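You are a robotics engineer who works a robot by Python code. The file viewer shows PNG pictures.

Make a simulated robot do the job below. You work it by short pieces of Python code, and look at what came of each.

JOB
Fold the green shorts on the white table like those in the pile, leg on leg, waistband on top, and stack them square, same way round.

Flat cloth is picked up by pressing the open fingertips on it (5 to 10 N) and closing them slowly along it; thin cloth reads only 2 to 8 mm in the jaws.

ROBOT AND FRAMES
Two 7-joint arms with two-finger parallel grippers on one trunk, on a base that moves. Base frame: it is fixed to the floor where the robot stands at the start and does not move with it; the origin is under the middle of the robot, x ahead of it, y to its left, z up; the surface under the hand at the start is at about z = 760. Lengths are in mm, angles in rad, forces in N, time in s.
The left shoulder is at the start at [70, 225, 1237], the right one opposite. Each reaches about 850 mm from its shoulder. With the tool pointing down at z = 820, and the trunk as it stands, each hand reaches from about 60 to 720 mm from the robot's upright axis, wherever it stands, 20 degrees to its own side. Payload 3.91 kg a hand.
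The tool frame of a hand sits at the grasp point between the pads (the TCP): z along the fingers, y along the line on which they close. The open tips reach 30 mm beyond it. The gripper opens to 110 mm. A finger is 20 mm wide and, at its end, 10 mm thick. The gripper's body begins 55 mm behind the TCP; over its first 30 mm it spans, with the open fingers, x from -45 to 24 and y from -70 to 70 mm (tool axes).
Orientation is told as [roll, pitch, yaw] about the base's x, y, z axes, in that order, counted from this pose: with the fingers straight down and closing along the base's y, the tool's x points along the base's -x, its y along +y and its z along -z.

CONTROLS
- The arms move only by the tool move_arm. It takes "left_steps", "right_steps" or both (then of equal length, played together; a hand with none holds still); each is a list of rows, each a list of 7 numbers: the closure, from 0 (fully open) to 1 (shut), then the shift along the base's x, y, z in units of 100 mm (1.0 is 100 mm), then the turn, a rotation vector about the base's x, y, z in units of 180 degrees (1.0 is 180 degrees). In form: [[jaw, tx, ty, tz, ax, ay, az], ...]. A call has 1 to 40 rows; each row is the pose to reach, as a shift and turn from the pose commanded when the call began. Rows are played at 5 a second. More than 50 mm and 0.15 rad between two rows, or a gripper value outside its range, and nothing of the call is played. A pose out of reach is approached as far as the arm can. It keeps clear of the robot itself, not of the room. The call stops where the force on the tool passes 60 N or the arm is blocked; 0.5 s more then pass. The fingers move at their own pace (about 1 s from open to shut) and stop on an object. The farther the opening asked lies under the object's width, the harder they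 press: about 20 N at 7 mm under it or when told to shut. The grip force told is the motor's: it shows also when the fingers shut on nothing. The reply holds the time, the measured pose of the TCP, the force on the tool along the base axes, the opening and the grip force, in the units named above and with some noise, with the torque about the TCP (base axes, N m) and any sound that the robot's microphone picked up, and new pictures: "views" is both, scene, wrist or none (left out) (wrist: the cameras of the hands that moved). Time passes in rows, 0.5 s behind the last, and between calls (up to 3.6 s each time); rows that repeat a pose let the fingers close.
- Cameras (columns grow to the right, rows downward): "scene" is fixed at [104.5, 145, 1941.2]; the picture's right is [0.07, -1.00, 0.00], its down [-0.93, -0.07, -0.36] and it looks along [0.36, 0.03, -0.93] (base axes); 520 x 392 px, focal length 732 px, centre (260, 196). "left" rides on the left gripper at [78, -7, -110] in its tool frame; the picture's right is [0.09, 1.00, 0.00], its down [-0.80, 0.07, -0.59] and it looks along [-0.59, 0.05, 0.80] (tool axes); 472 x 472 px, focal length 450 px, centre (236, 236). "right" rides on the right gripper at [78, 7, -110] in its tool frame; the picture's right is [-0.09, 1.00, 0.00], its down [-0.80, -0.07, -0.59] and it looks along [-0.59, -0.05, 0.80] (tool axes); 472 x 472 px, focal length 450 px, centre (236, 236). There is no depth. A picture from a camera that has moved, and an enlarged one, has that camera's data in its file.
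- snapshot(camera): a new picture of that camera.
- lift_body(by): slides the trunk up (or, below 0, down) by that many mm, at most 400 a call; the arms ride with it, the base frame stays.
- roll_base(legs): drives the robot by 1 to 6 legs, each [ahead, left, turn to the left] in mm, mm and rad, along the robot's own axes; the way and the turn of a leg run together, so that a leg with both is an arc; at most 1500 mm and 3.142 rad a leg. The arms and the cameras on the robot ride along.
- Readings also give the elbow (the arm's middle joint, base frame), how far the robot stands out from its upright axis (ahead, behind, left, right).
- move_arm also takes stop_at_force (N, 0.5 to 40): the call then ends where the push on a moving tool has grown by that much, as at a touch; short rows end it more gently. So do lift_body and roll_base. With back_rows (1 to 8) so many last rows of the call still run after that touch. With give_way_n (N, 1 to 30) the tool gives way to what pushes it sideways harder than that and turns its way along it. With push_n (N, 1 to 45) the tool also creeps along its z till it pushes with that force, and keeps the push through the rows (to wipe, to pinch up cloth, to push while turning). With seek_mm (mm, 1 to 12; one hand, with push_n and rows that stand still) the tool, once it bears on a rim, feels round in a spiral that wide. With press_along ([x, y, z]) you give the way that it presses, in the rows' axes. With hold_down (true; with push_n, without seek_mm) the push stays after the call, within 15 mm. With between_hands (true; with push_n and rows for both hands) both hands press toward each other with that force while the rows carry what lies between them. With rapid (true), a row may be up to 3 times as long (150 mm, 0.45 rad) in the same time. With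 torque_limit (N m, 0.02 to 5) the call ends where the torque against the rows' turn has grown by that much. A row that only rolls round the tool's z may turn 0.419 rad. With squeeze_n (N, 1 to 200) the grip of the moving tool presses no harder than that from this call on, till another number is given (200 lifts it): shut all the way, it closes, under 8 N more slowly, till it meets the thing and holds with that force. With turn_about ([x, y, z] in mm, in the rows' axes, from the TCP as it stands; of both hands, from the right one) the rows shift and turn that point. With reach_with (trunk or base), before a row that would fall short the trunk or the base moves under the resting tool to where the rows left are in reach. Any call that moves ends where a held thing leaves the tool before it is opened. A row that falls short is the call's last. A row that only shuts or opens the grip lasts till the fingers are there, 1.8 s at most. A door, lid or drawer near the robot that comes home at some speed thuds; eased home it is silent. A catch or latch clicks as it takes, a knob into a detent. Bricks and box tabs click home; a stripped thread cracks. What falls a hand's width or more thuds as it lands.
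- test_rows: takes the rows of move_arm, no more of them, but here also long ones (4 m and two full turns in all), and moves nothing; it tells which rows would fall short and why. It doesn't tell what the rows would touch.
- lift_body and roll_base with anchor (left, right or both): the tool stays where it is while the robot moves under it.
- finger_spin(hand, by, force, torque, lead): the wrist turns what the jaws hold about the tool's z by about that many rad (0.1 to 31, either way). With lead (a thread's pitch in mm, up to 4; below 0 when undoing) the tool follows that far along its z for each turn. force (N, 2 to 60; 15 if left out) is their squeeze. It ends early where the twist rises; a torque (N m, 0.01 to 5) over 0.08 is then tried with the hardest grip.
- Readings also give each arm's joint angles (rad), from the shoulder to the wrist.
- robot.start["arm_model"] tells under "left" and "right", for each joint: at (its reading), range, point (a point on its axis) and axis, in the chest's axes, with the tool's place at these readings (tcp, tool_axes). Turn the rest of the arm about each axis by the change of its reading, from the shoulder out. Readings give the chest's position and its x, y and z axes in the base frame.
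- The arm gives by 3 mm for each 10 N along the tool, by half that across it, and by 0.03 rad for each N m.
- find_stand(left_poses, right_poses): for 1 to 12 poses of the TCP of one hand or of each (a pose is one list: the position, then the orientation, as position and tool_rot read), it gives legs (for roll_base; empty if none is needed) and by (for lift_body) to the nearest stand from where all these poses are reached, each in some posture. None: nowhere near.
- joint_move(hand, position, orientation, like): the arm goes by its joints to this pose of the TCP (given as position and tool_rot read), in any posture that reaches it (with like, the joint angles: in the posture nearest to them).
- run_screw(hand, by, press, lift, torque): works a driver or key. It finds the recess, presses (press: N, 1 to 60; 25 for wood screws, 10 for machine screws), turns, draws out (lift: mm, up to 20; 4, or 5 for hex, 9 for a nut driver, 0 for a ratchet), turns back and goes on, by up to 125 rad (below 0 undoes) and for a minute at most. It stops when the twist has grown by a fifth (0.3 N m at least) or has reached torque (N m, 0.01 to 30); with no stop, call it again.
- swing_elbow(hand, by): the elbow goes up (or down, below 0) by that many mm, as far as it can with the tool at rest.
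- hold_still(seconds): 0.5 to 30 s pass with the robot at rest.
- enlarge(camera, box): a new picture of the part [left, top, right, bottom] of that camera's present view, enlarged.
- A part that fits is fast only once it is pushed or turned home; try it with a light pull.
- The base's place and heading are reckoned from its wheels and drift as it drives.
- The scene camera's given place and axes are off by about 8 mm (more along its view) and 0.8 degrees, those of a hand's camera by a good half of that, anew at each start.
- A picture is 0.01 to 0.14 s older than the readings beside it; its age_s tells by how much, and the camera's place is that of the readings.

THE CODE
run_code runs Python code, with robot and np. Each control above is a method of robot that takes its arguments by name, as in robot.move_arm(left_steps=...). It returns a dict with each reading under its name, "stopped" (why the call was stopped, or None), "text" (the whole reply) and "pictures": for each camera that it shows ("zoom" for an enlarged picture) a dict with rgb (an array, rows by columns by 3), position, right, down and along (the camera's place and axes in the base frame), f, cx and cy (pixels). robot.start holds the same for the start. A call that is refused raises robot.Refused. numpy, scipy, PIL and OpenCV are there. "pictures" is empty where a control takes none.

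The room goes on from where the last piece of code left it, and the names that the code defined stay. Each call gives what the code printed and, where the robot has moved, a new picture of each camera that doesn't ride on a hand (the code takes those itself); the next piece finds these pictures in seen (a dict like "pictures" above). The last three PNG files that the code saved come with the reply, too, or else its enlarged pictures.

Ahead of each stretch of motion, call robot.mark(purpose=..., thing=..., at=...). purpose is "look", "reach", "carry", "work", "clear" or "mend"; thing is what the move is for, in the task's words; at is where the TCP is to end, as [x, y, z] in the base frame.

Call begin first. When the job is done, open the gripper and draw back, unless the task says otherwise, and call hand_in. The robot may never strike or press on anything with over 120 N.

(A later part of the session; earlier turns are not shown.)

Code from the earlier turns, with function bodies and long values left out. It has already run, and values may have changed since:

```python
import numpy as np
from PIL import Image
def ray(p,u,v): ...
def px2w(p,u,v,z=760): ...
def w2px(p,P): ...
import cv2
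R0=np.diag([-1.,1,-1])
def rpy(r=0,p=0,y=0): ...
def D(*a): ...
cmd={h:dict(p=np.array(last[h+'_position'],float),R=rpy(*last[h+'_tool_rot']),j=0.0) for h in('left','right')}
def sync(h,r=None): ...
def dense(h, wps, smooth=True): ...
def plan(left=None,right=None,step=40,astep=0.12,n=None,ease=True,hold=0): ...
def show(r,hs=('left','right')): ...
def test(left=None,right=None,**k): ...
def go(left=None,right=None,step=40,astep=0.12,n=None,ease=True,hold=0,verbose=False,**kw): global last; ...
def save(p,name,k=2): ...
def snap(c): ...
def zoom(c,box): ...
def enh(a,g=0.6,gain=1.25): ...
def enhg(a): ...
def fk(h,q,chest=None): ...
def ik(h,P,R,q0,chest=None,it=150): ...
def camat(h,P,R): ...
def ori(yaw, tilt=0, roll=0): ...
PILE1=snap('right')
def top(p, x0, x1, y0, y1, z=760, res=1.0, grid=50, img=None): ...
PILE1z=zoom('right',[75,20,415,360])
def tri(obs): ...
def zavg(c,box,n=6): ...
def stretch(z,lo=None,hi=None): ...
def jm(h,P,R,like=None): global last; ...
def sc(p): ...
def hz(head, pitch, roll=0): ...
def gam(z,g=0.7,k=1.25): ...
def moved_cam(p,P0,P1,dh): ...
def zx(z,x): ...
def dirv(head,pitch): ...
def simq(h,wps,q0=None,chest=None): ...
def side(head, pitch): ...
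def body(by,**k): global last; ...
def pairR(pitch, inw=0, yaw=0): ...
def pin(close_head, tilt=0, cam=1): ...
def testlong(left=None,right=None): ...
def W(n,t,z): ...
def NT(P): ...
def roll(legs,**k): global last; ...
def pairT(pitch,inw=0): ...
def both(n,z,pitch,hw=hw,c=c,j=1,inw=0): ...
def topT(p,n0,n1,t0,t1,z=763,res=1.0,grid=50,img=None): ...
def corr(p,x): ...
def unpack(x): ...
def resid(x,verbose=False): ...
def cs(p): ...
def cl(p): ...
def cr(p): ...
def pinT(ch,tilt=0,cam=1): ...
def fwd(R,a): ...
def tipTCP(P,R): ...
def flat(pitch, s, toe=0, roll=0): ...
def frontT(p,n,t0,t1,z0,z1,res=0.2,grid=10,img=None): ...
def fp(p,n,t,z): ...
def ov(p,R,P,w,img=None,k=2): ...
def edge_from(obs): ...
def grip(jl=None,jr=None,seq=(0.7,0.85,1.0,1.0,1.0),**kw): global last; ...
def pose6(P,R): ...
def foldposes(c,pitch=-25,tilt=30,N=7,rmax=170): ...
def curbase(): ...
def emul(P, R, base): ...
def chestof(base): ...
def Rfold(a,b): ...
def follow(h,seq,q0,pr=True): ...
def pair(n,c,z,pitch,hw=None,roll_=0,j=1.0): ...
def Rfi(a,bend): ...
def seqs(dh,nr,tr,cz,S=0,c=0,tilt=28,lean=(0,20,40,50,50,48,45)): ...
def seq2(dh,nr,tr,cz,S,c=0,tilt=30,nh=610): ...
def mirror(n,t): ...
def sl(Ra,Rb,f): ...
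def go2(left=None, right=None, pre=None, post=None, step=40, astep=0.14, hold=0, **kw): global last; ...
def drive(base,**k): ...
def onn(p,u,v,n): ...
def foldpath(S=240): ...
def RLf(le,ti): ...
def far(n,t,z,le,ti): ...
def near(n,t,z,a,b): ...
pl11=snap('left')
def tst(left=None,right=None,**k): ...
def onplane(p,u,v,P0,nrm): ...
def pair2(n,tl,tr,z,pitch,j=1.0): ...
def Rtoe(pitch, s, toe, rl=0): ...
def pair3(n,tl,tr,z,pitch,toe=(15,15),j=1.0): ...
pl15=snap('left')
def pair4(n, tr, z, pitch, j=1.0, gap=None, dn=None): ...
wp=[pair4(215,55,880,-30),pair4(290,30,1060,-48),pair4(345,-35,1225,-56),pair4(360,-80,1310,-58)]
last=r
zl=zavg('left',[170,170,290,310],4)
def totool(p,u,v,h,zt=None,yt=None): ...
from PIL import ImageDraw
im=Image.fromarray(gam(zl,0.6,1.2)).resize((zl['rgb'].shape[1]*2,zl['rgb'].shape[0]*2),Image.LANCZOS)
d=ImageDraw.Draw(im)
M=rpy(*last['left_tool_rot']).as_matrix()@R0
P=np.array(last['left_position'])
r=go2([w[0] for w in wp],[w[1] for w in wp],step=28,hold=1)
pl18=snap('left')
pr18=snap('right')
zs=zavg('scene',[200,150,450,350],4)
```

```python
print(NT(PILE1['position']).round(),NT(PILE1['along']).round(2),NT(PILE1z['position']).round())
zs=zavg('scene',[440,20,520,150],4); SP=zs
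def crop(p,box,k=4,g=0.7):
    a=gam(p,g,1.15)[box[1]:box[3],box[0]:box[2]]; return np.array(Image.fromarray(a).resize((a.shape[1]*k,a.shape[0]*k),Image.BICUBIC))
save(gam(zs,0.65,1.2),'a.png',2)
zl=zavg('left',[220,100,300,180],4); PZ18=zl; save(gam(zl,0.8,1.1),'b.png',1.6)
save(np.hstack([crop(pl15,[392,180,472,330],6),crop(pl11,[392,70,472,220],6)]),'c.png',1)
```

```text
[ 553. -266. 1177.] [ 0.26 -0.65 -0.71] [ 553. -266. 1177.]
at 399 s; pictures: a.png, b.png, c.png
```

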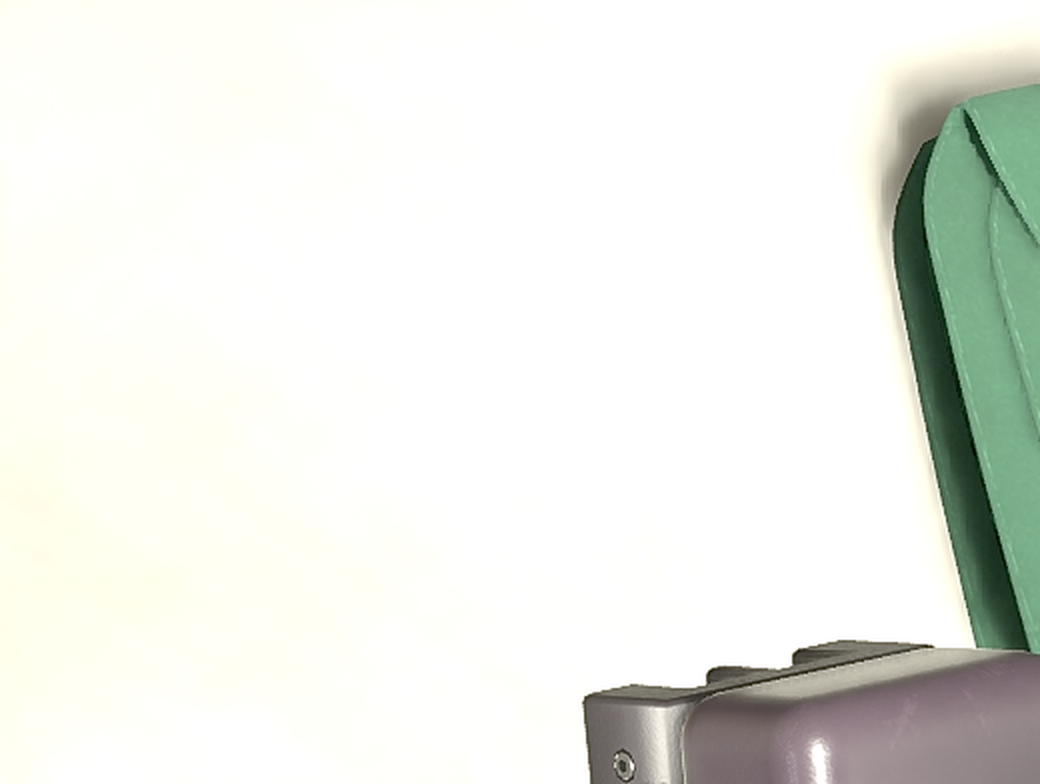

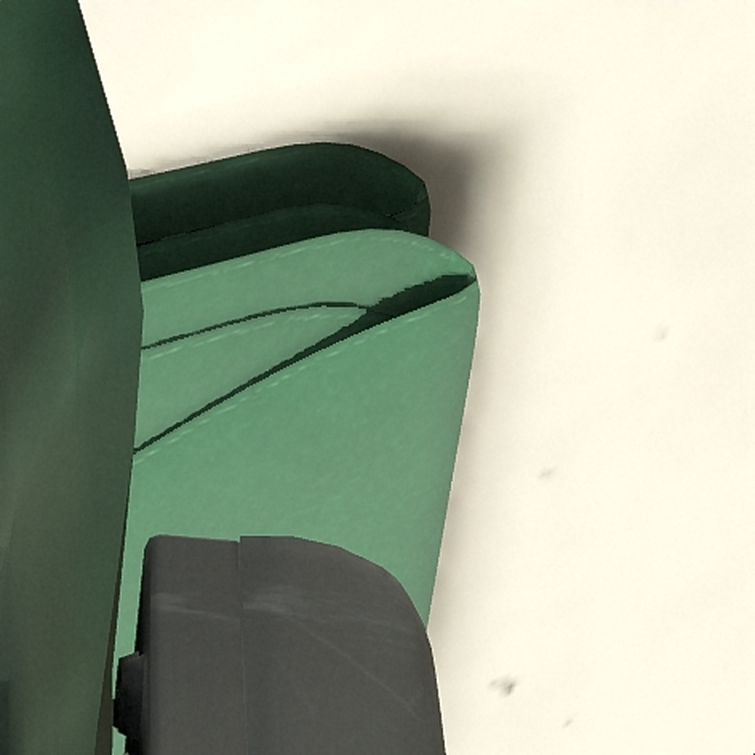

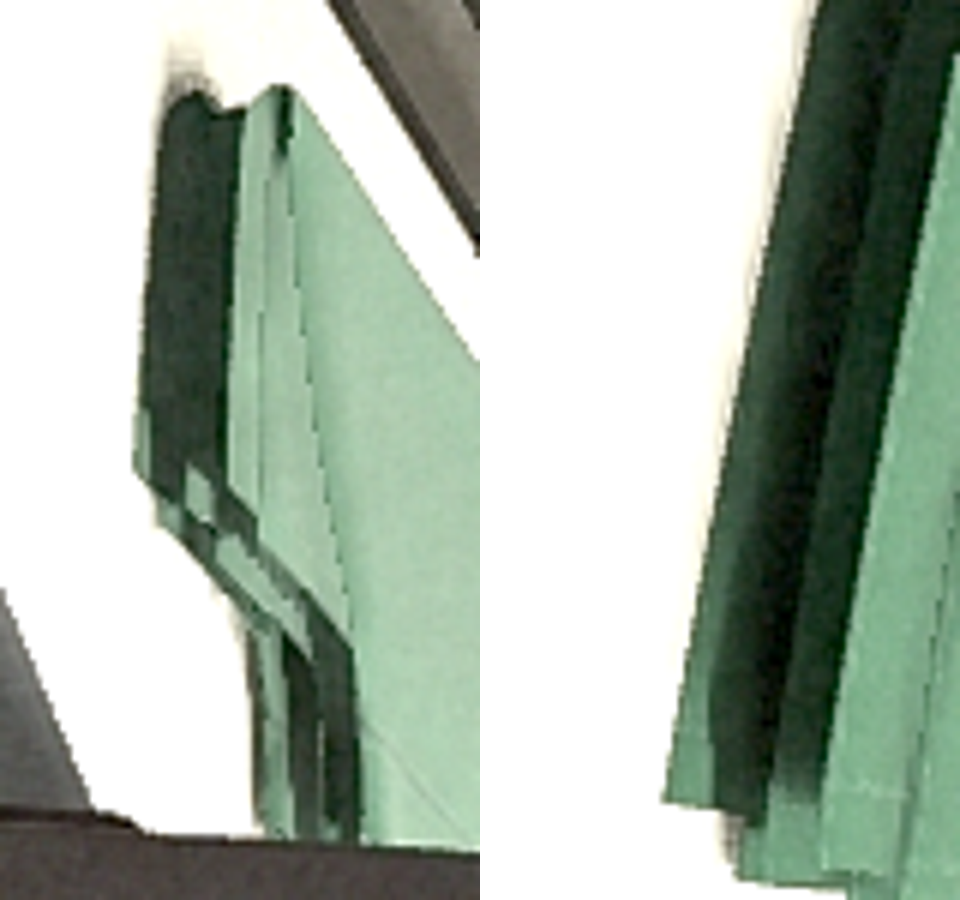

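```python
oS=(cs(SP),964/2,102/2); o18=(cl(PZ18),477/1.6,281/1.6); o15=(cl(pl15),392+283/6,180+86/6)
for nm,obs in [('S+18',[oS,o18]),('S+15',[oS,o15]),('15+18',[o15,o18]),('all',[oS,o15,o18])]:
    X,res=tri(obs); print(nm,NT(X).round(1),res)
for f in (cl,cr):
    X,res=tri([oS,o15,o18,(f(PILE1z),903/2,400/2)]); print(f.__name__,NT(X).round(1),res)
    X,res=tri([(cl(pl15),392+135/6,180+468/6),(cl(pl11),392+184/6,70+800/6),(f(PILE1z),476/2,100/2)]); print(' bottom hem',NT(X).round(1),res)
    for nm,uv in [('waist L',(116,368)),('waist R',(37,712)),('fold R',(583,830)),('hem top',(378,177)),('hem mid',(431,131))]:
        print('  ',nm,[NT(px2w(f(PILE1z),uv[0]/2,uv[1]/2,z)).round(0) for z in (785,798)])
print('specks',[NT(px2w(cl(PZ18),u/1.6,v/1.6,759.5)).round(0) for u,v in[(504,686),(546,472),(660,335)]],[NT(px2w(cl(PILE1z),u/2,v/2,759.5)).round(0) for u,v in[(755,716),(682,866),(846,608)]],[NT(px2w(cr(PILE1z),u/2,v/2,759.5)).round(0) for u,v in[(755,716),(682,866),(846,608)]])
```

```text
S+18 [ 813.8 -451.2  798.9] [5.5 5.5]
S+15 [ 816.4 -457.1  787.7] [2. 2.]
15+18 [ 833.1 -471.3  782.1] [2.1 2.1]
all [ 819.9 -457.9  789. ] [5.4 1.6 6.5]
cl [ 820.6 -457.5  789.5] [6.1 2.3 5.8 2.5]
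 bottom hem [ 631.1 -419.3  755.2] [4.  5.9 3.9]
   waist L [array([ 542., -549.,  785.]), array([ 542., -540.,  798.])]
   waist R [array([ 543., -757.,  785.]), array([ 544., -741.,  798.])]
   fold R [array([ 833., -757.,  785.]), array([ 823., -741.,  798.])]
   hem top [array([ 608., -445.,  785.]), array([ 607., -438.,  798.])]
   hem mid [array([ 619., -424.,  785.]), array([ 617., -418.,  798.])]
cr [ 818.5 -457.1  789.3] [4.4 1.5 7.4 2.4]
 bottom hem [ 630.3 -420.4  754.6] [4.7 5.1 2.6]
   waist L [array([ 542., -548.,  785.]), array([ 542., -538.,  798.])]
   waist R [array([ 544., -750.,  785.]), array([ 544., -734.,  798.])]
   fold R [array([ 825., -748.,  785.]), array([ 816., -732.,  798.])]
   hem top [array([ 606., -445.,  785.]), array([ 605., -439.,  798.])]
   hem mid [array([ 617., -425.,  785.]), array([ 615., -420.,  798.])]
specks [array([ 894., -658.,  760.]), array([ 891., -575.,  760.]), array([ 920., -538.,  760.])] [array([ 891., -667.,  760.]), array([ 923., -803.,  760.]), array([ 891., -583.,  760.])] [array([ 883., -661.,  760.]), array([ 913., -793.,  760.]), array([ 882., -579.,  760.])]
at 399 s; pictures: none, as the robot has not moved
```

```python
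B4=(98,-508,0,1320)
r=drive(B4)
print(NT(cmd['left']['p']),NT(cmd['right']['p']))
pl19=snap('left'); pr19=snap('right')
save(gam(pl19,0.9,1.0),'l.png',2); save(gam(pr19,0.9,1.0),'r.png',2)
```

```text
leg [ 242.3 -648.6] -0.015
t 403.6 stopped None
  left [723.0, -410.5, 1316.2] [ 33.6 -15.2 -86.7] F [2.8, -0.2, -3.1] w 5.3 g 20.4 q [2.187, 0.363, -1.569, 1.766, -1.262, 0.103, 1.417] elb [442.0, -109.0, 1487.0]
  right [764.7, -574.0, 1310.9] [-33.2 -15.1 113.1] F [-1.4, 1.7, -0.8] w 5.6 g 20.3 q [1.974, 1.121, -1.316, 1.977, -1.468, 0.18, 0.878] elb [538.0, -909.0, 1384.0]
robot [220.4, -487.9, 0.245] [  94.9  -526.89    0.  ] chest [226.8, -484.8, 1320.7] [530.0, 260.0, 370.0, 560.0]
[ 601.21 -574.27 1316.2 ] [ 601.83 -743.   1310.9 ]
at 404 s; pictures: scene, l.png, r.png
```

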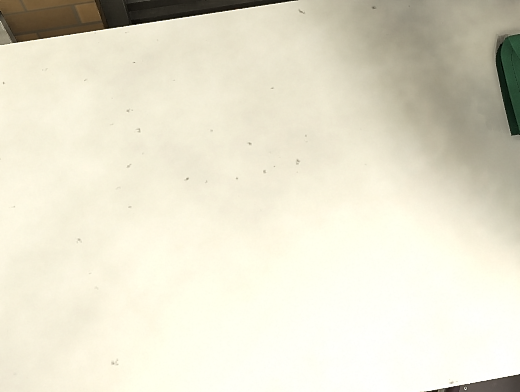

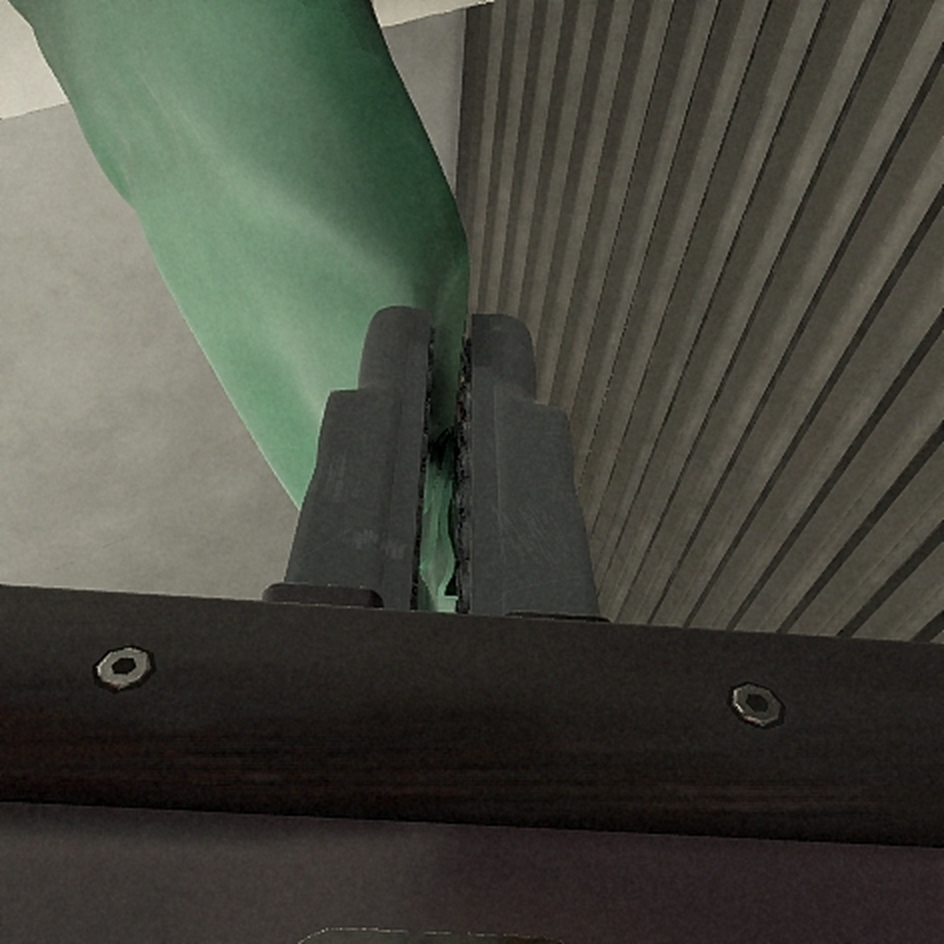

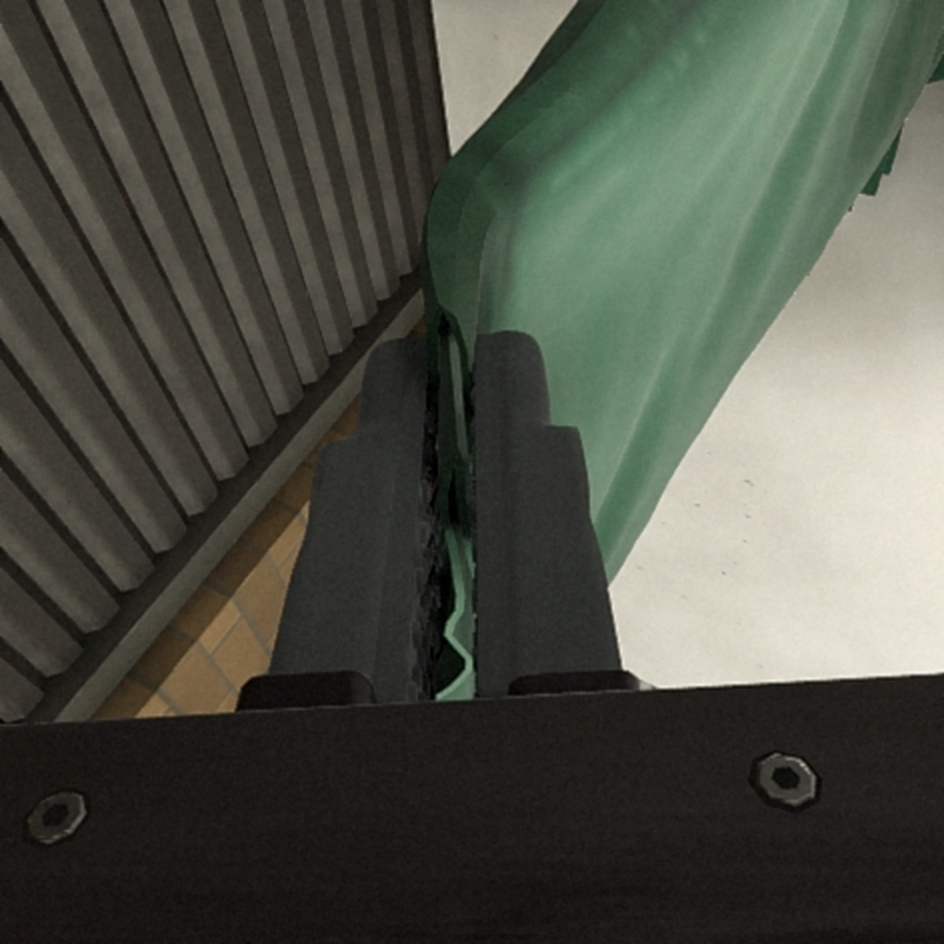

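```python
zr=zavg('right',[392,0,472,130],4); PZ19=zr; save(gam(zr,0.6,1.2),'a.png',2)
zr2=zavg('right',[310,210,410,310],4)
g=zr2['f32'].mean(2); hp=np.clip(128+(g-cv2.GaussianBlur(g,(0,0),15))*6,0,255).astype(np.uint8); hp=np.stack([hp]*3,-1)
zs=zavg('scene',[170,110,330,230],4); g=zs['f32'].mean(2); hs=np.clip(128+(g-cv2.GaussianBlur(g,(0,0),15))*4,0,255).astype(np.uint8); hs=np.stack([hs]*3,-1)
save(np.hstack([topT(cr(zr2),600,780,-100,260,z=759.5,res=0.5,grid=20,img=hp)]),'b.png',1.3)
save(np.hstack([topT(cs(zs),600,780,-100,260,z=759.5,res=0.5,grid=20,img=hs)]),'c.png',1.3)
print('table right end',[NT(px2w(cl(pl19),u/2,v/2,759.5)).round(1) for u,v in[(0,118),(68,102),(385,27),(490,2)]])
print('table right end PILE1',[NT(px2w(f(PILE1z),u/2,v/2,759.5)).round(1) for f in(cl,cr) for u,v in[(0,786),(570,905)]])
```

```text
table right end [array([ 591.4, -848.8,  759.5]), array([ 637. , -848.9,  759.5]), array([ 885.8, -849.5,  759.5]), array([ 984.4, -849.6,  759.5])]
table right end PILE1 [array([ 532.9, -858.3,  759.5]), array([ 877.5, -864.3,  759.5]), array([ 534.3, -849.7,  759.5]), array([ 869.7, -852.5,  759.5])]
at 407 s; pictures: a.png, b.png, c.png
```

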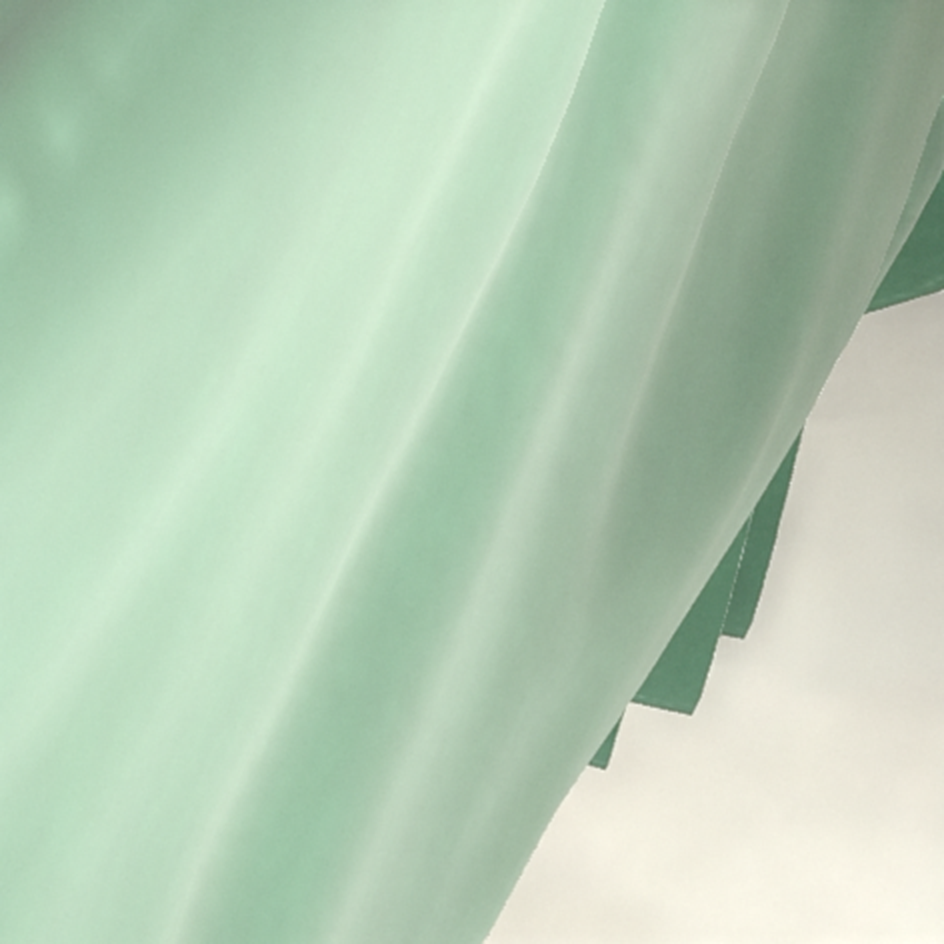

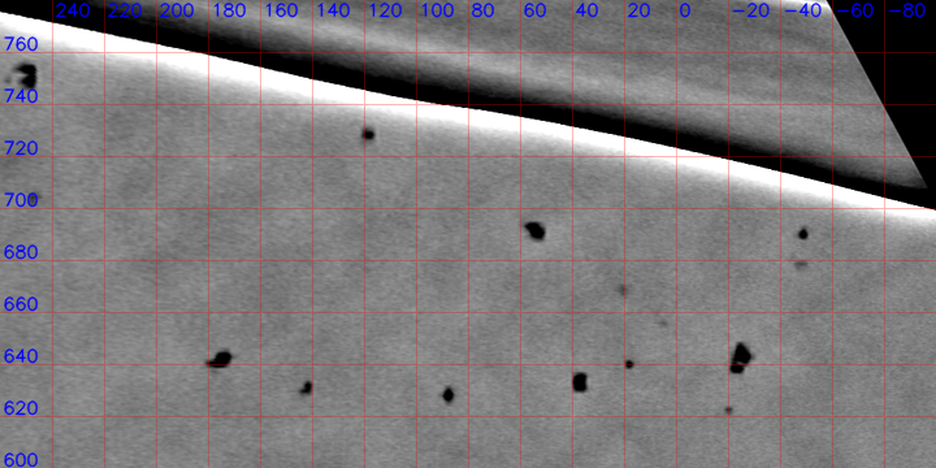

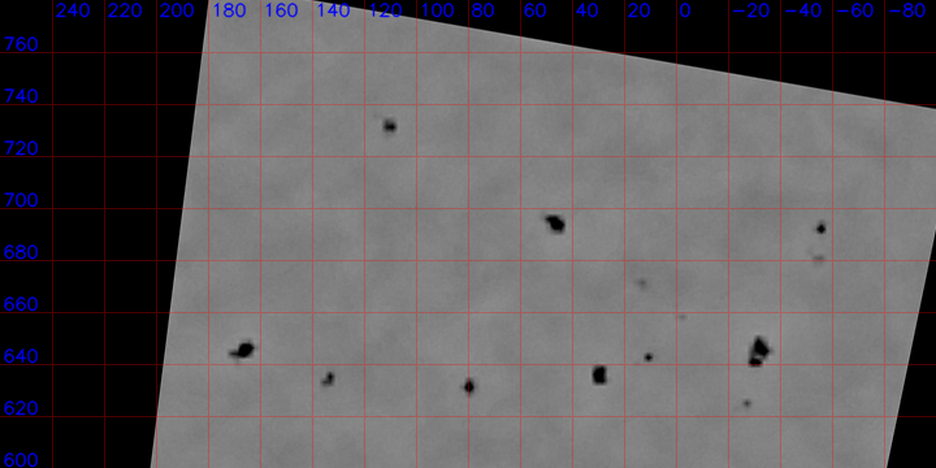

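```python
for uv,z in [((606,768),762),((692,714),785),((744,638),788)]: print(NT(px2w(cr(PZ19),uv[0]/2,uv[1]/2,z)).round(1))
TR=-722
sf=[pair4(600,TR-3,1283,-58),pair4(604,TR,1257,-58),pair4(642,TR,1235,-57),pair4(702,TR,1199,-55),pair4(760,TR,1148,-53),pair4(788,TR,1090,-52),pair4(772,TR,1042,-52),pair4(715,TR,985,-48),pair4(642,TR,912,-38),pair4(590,TR,868,-31)]
Ls=[w[0] for w in sf]; Rs=[w[1] for w in sf]
fin=pair4(548,TR,829,-24)
print(len(plan(Ls,Rs,step=24)['left'][0])); print(tst(Ls,Rs,step=24)); print(tst(Ls+[fin[0]],Rs+[fin[1]],step=28))
```

```text
[ 623.6 -393.   762. ]
[ 608.8 -427.   785. ]
[ 603.9 -447.8  788. ]
28
every row is in reach
every row is in reach
at 407 s; pictures: scene
```

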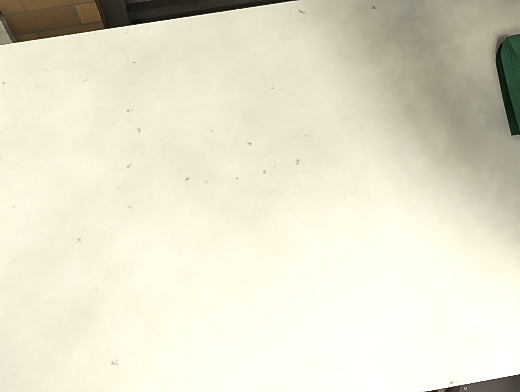

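```python
robot.mark(purpose="work",thing="green shorts: lay the legs on the pile and fold the waistband back on top",at=fin[1][0].tolist())
r=go2(Ls,Rs,step=22)
pl20=snap('left'); pr20=snap('right')
zs=zavg('scene',[440,10,520,150],4); SP2=zs
save(gam(pl20,0.8,1.1),'l.png',2); save(gam(pr20,0.7,1.2),'r.png',2); save(gam(zs,0.65,1.2),'a.png',2)
```

```text
t 413.3 stopped None
  left [702.4, -394.3, 870.9] [ 60.5  -9.2 -91.4] F [3.6, 0.2, -2.1] w 5.2 g 19.9 q [1.255, 0.229, -2.438, 1.616, 0.522, -1.03, 0.354] elb [490.0, -130.0, 1215.0]
  right [748.4, -558.0, 867.2] [-60.1  -9.1 119.7] F [0.3, 0.8, 0.1] w 5.6 g 20.1 q [0.892, 1.011, -1.998, 1.759, 0.597, -0.398, -0.188] elb [531.0, -893.0, 1205.0]
at 414 s; pictures: scene, l.png, r.png, a.png
```

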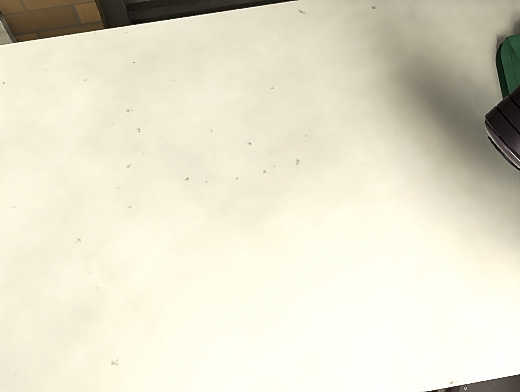

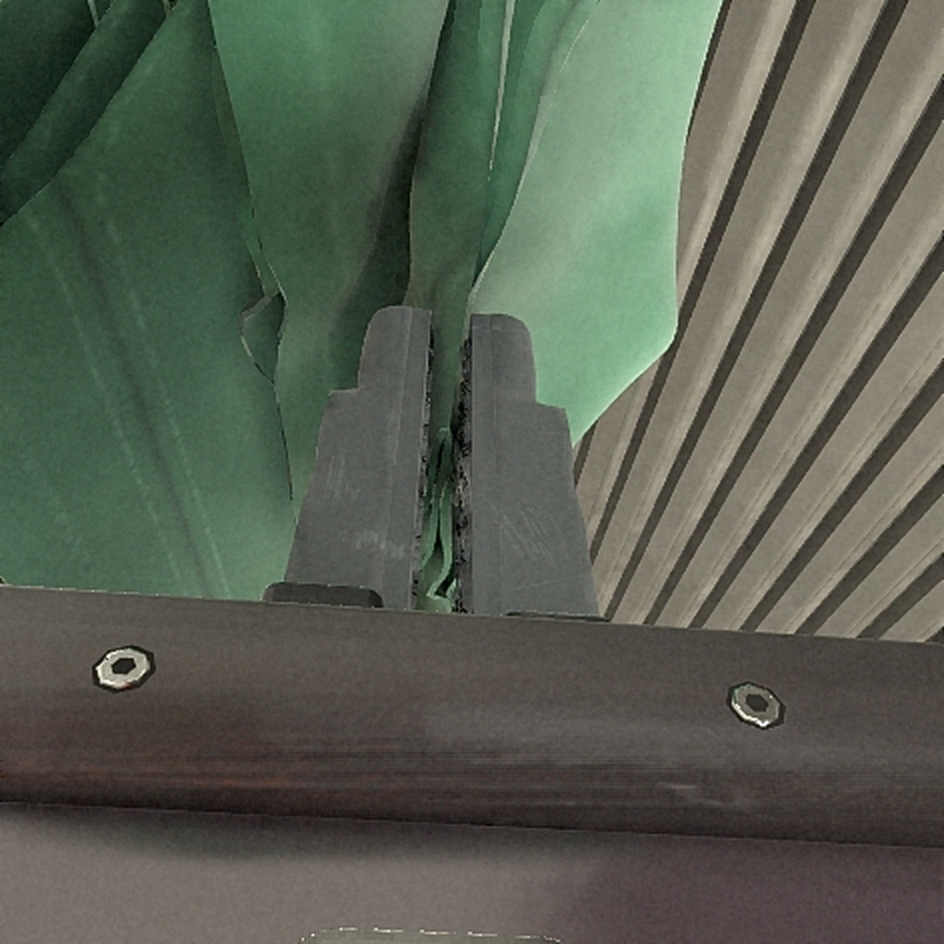

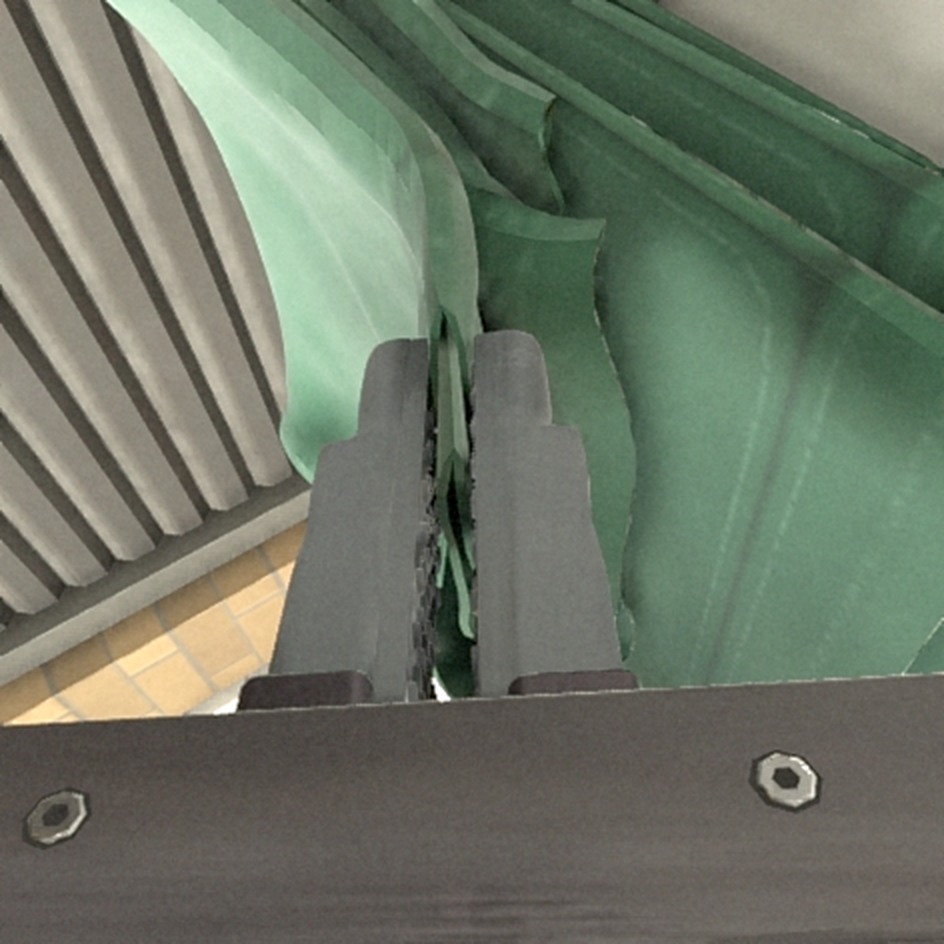

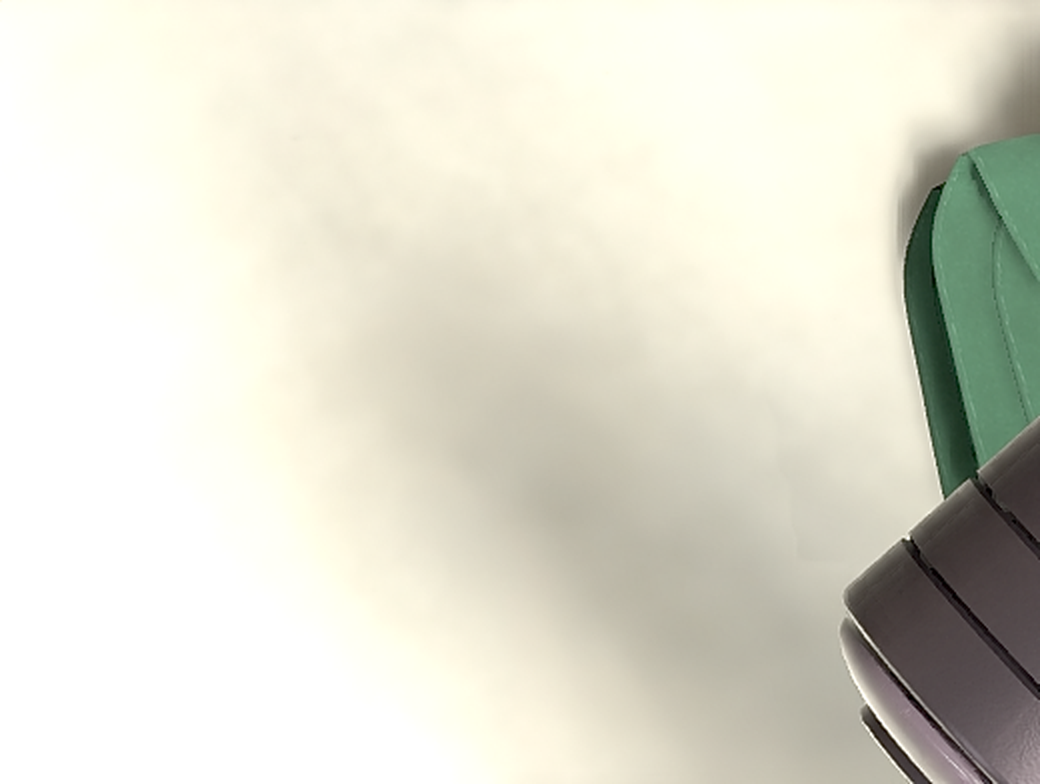

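```python
def avg(c,n=4):
    ps=[snap(c) for i in range(n)]; z=dict(ps[0]); z['f32']=np.mean([q['rgb'].astype(float) for q in ps],0); z['rgb']=z['f32'].round().astype(np.uint8); return z
pl20=avg('left'); pr20=avg('right')
save(topT(cr(pr20),500,760,-790,-400,z=795,res=0.4,grid=20,img=gam(pr20,0.6,1.3)),'r.png',1)
save(topT(cl(pl20),500,760,-790,-400,z=795,res=0.4,grid=20,img=gam(pl20,0.6,1.3)),'l.png',1)
```

```text
at 414 s; pictures: r.png, l.png
```

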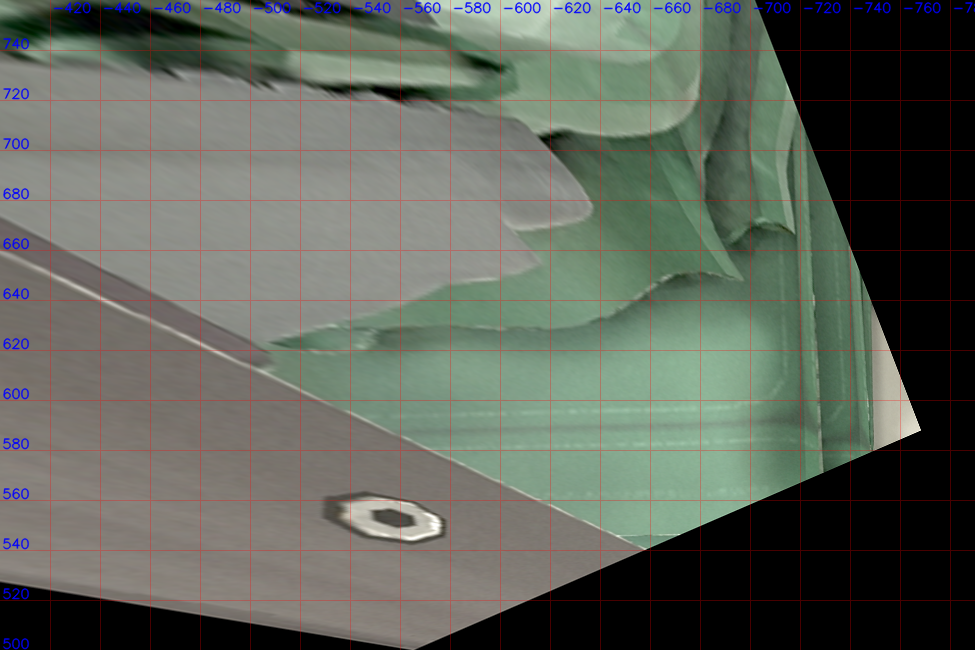

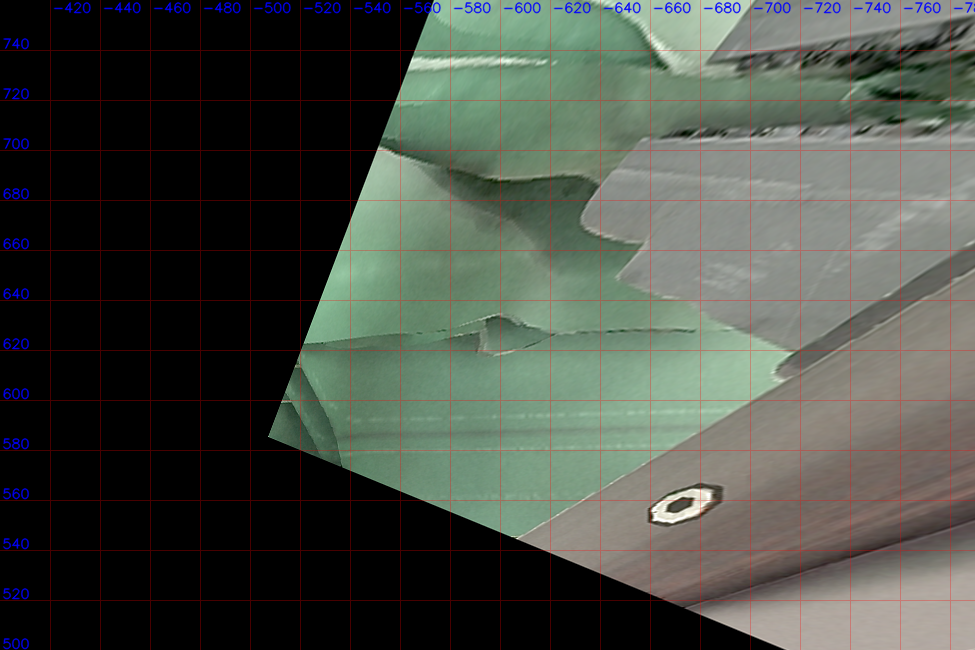

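```python
print(NT(cr(pr20)['position']).round(1),NT(cl(pl20)['position']).round(1))
m=pair4(566,TR,849,-27); fin=pair4(549,TR,836,-24)
r=go2([m[0],fin[0]],[m[1],fin[1]],step=12)
pl21=avg('left'); pr21=avg('right')
zs=zavg('scene',[440,10,520,150],3)
save(gam(pl21,0.7,1.2),'l.png',2); save(gam(pr21,0.7,1.2),'r.png',2); save(gam(zs,0.65,1.2),'a.png',1.4)
```

```text
[ 525.2 -827.3  898.4] [ 513.1 -441.1  906.5]
t 415.3 stopped None
  left [662.4, -404.7, 838.3] [ 67.3  -7.2 -92.5] F [2.7, -0.6, -2.5] w 5.2 g 20.2 q [1.049, 0.117, -2.573, 1.45, 1.033, -1.075, -0.014] elb [474.0, -166.0, 1157.0]
  right [708.9, -568.1, 834.7] [-67.2  -7.3 120.4] F [0.4, 0.9, 0.2] w 5.6 g 19.8 q [0.717, 0.911, -2.054, 1.632, 0.937, -0.325, -0.326] elb [519.0, -877.1, 1165.0]
at 415 s; pictures: scene, l.png, r.png, a.png
```

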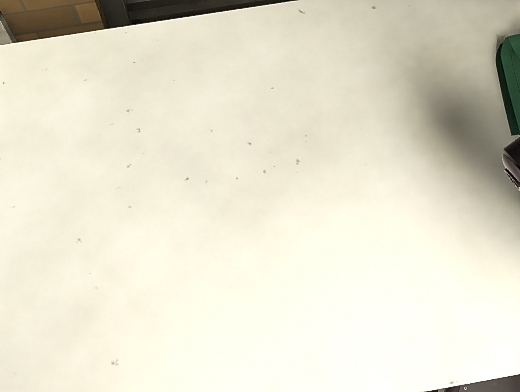

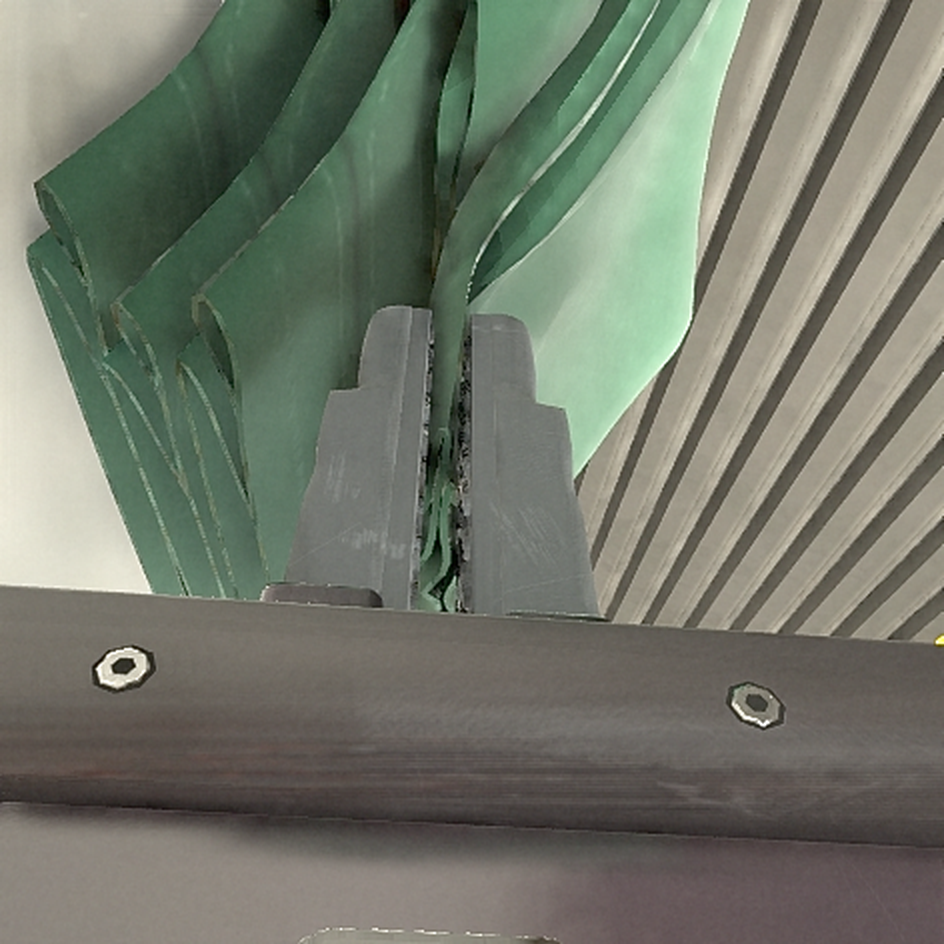

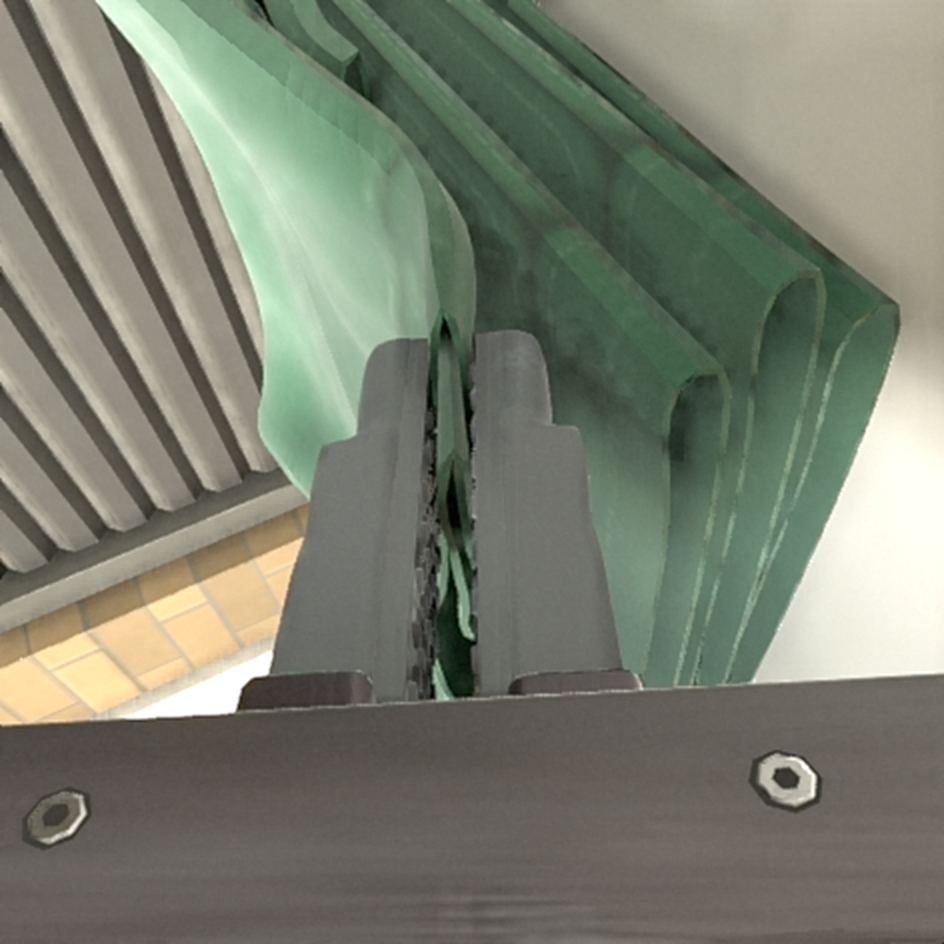

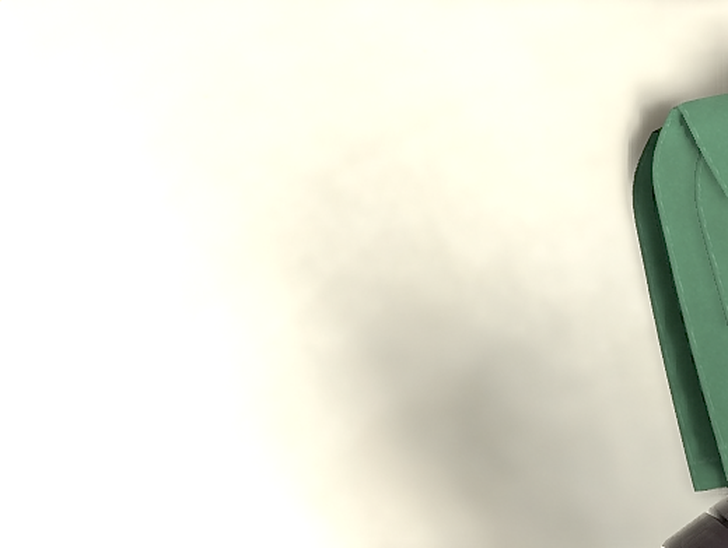

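```python
def line_n(obs):
    A=[];b=[]
    for p,u,v in obs:
        o,d=ray(p,u,v); o=NT(o); d=NT(d); A.append([d[2],-d[1]]); b.append(d[2]*o[1]-d[1]*o[2])
    return np.linalg.lstsq(np.array(A),np.array(b),rcond=None)[0].round(1)
def ont(p,u,v,t):
    o,d=ray(p,u,v); o=NT(o); d=NT(d); return (o+d*(t-o[1])/d[1]).round(1)
print('right edge',line_n([(cr(pr20),944/2,312/2),(cr(pr21),600/2,243/2)]),line_n([(cr(pr20),640/2,122/2),(cr(pr21),400/2,44/2)]))
print('hem corner',[ (NT(x[0]).round(1),x[1]) for x in [tri([(cr(pr20),554/2,98/2),(cr(pr21),358/2,52/2)])]])
for z in (790,795,800,805): print(z,'waist R',NT(px2w(cr(pr21),718/2,372/2,z)).round(1),'waist L',NT(px2w(cl(pl21),197/2,298/2,z)).round(1),'rim',NT(px2w(cr(pr21),652/2,680/2,z)).round(1),NT(px2w(cl(pl21),266/2,580/2,z)).round(1))
print('bottom waist',NT(px2w(cr(pr21),899/2,312/2,762)).round(1),NT(px2w(cl(pl21),28/2,255/2,761)).round(1),NT(px2w(cl(pl21),150/2,592/2,761)).round(1),NT(px2w(cr(pr21),752/2,680/2,761)).round(1))
for t in (-725,-740): print('my fold right',ont(cl(pl21),691/2,320/2,t),ont(cl(pl20),677/2,330/2,t))
for t in (-465,-480): print('my fold left',ont(cr(pr21),259/2,420/2,t),ont(cr(pr20),281/2,430/2,t))
Mr=cmd['right']['R'].as_matrix()@R0; Ml=cmd['left']['R'].as_matrix()@R0
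print('my waist R outer/inner',[NT(onplane(cr(pr21),u/2,v/2,np.array(last['right_position']),Mr[:,1])).round(1) for u,v in[(447,314),(453,455)]],'L',NT(onplane(cl(pl21),443/2,428/2,np.array(last['left_position']),Ml[:,1])).round(1))
```

```text
right edge [-730.7  796.2] [-729.8  799.5]
hem corner [(array([ 646.4, -733.6,  810.1]), array([0.3, 0.3]))]
790 waist R [ 551.2 -721.5  790. ] waist L [ 548.8 -544.1  790. ] rim [ 551.4 -601.4  790. ] [ 551.9 -641.   790. ]
795 waist R [ 545.9 -729.4  795. ] waist L [ 543.4 -537.3  795. ] rim [ 546.1 -618.3  795. ] [ 546.3 -627.7  795. ]
800 waist R [ 540.6 -737.3  800. ] waist L [ 538.  -530.4  800. ] rim [ 540.8 -635.2  800. ] [ 540.7 -614.4  800. ]
805 waist R [ 535.3 -745.3  805. ] waist L [ 532.6 -523.6  805. ] rim [ 535.5 -652.1  805. ] [ 535.1 -601.1  805. ]
bottom waist [ 545.4 -725.3  762. ] [ 544.2 -544.9  761. ] [ 540.9 -654.1  761. ] [ 543.8 -585.5  761. ]
my fold right [ 789.8 -725.   855.4] [ 822.5 -725.   855.1]
my fold right [ 806.8 -740.   854.9] [ 838.9 -740.   852.4]
my fold left [ 813.2 -465.   854.2] [ 838.5 -465.   845.7]
my fold left [ 799.4 -480.   854.3] [ 825.6 -480.   847.9]
my waist R outer/inner [array([ 566.7, -739. ,  826.9]), array([ 547.8, -733.9,  835.3])] L [ 593.  -610.1  816.4]
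at 415 s; pictures: none, as the robot has not moved
```

```python
fin=pair4(547,TR+6,830,-24)
def back(w,d,dz,j): 
    z=(w[1].as_matrix()@R0)[:,2].copy(); z[2]=0; z/=np.linalg.norm(z); return (w[0]-d*z+[0,0,dz],w[1],j)
Rlook=pinT(90,36)
Lw=[back(fin[0],48,8,0.78),(W(450,-470,900),sl(fin[0][1],pinT(90,40),0.3),0.6),(W(430,-380,980),sl(fin[0][1],pinT(90,40),0.6),0.4)]
Rw=[back(fin[1],48,8,0.78),(W(505,-700,980),sl(fin[1][1],Rlook,0.4),0.4),(W(580,-605,1170),Rlook,0.0)]
print(tst([fin[0]]+Lw,[fin[1]]+Rw,astep=0.14))
```

```text
every row is in reach
at 415 s; pictures: scene
```

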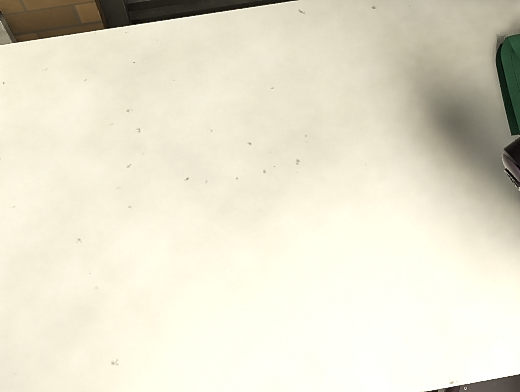

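```python
r=go2([fin[0]],[fin[1]],step=6)
robot.mark(purpose="clear",thing="green shorts on the pile: let go of the waistband",at=Rw[0][0].tolist())
rows=lambda h,w:[[0.8,0,0,0.02,0,0,0],[0.78,0,0,0.04,0,0,0],[0.78,0,0,0.05,0,0,0]]+[[0.78,*(((w[0]-cmd[h]['p']-[0,0,5])*f+[0,0,5])/100).tolist(),0,0,0] for f in (0.1,0.35,0.65,0.9,1.0)]
r=robot.move_arm(left_steps=rows('left',Lw[0]),right_steps=rows('right',Rw[0])); last=r; show(r)
for h,w in(('left',Lw[0]),('right',Rw[0])): cmd[h]['p']=w[0].copy(); cmd[h]['j']=0.78
pl22=avg('left'); pr22=avg('right')
save(gam(pl22,0.7,1.2),'l.png',2); save(gam(pr22,0.7,1.2),'r.png',2)
```

```text
t 416.5 stopped None
  left [658.2, -399.6, 832.5] [ 67.3  -7.2 -92.5] F [4.8, 0.3, -2.3] w 5.2 g 19.8 q [0.977, 0.176, -2.496, 1.436, 1.072, -0.997, -0.122] elb [457.0, -154.0, 1141.0]
  right [706.0, -564.0, 830.3] [-67.4  -7.2 120.2] F [0.7, -1.8, 3.5] w 5.6 g 19.9 q [0.703, 0.888, -2.053, 1.616, 0.951, -0.333, -0.332] elb [519.0, -873.0, 1160.0]
t 418.8 stopped None
  left [610.7, -394.9, 840.6] [ 67.1  -7.1 -92.5] F [5.2, 0.4, -3.2] w 24.2 g 0.1 q [0.771, 0.321, -2.311, 1.541, 1.269, -0.826, -0.517] elb [403.0, -126.0, 1104.0]
  right [665.6, -589.4, 837.7] [-67.1  -7.2 120.6] F [0.5, 2.2, -0.2] w 24.6 g 0.1 q [0.66, 0.969, -2.105, 1.712, 1.047, -0.295, -0.407] elb [504.0, -892.0, 1169.0]
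at 419 s; pictures: scene, l.png, r.png
```

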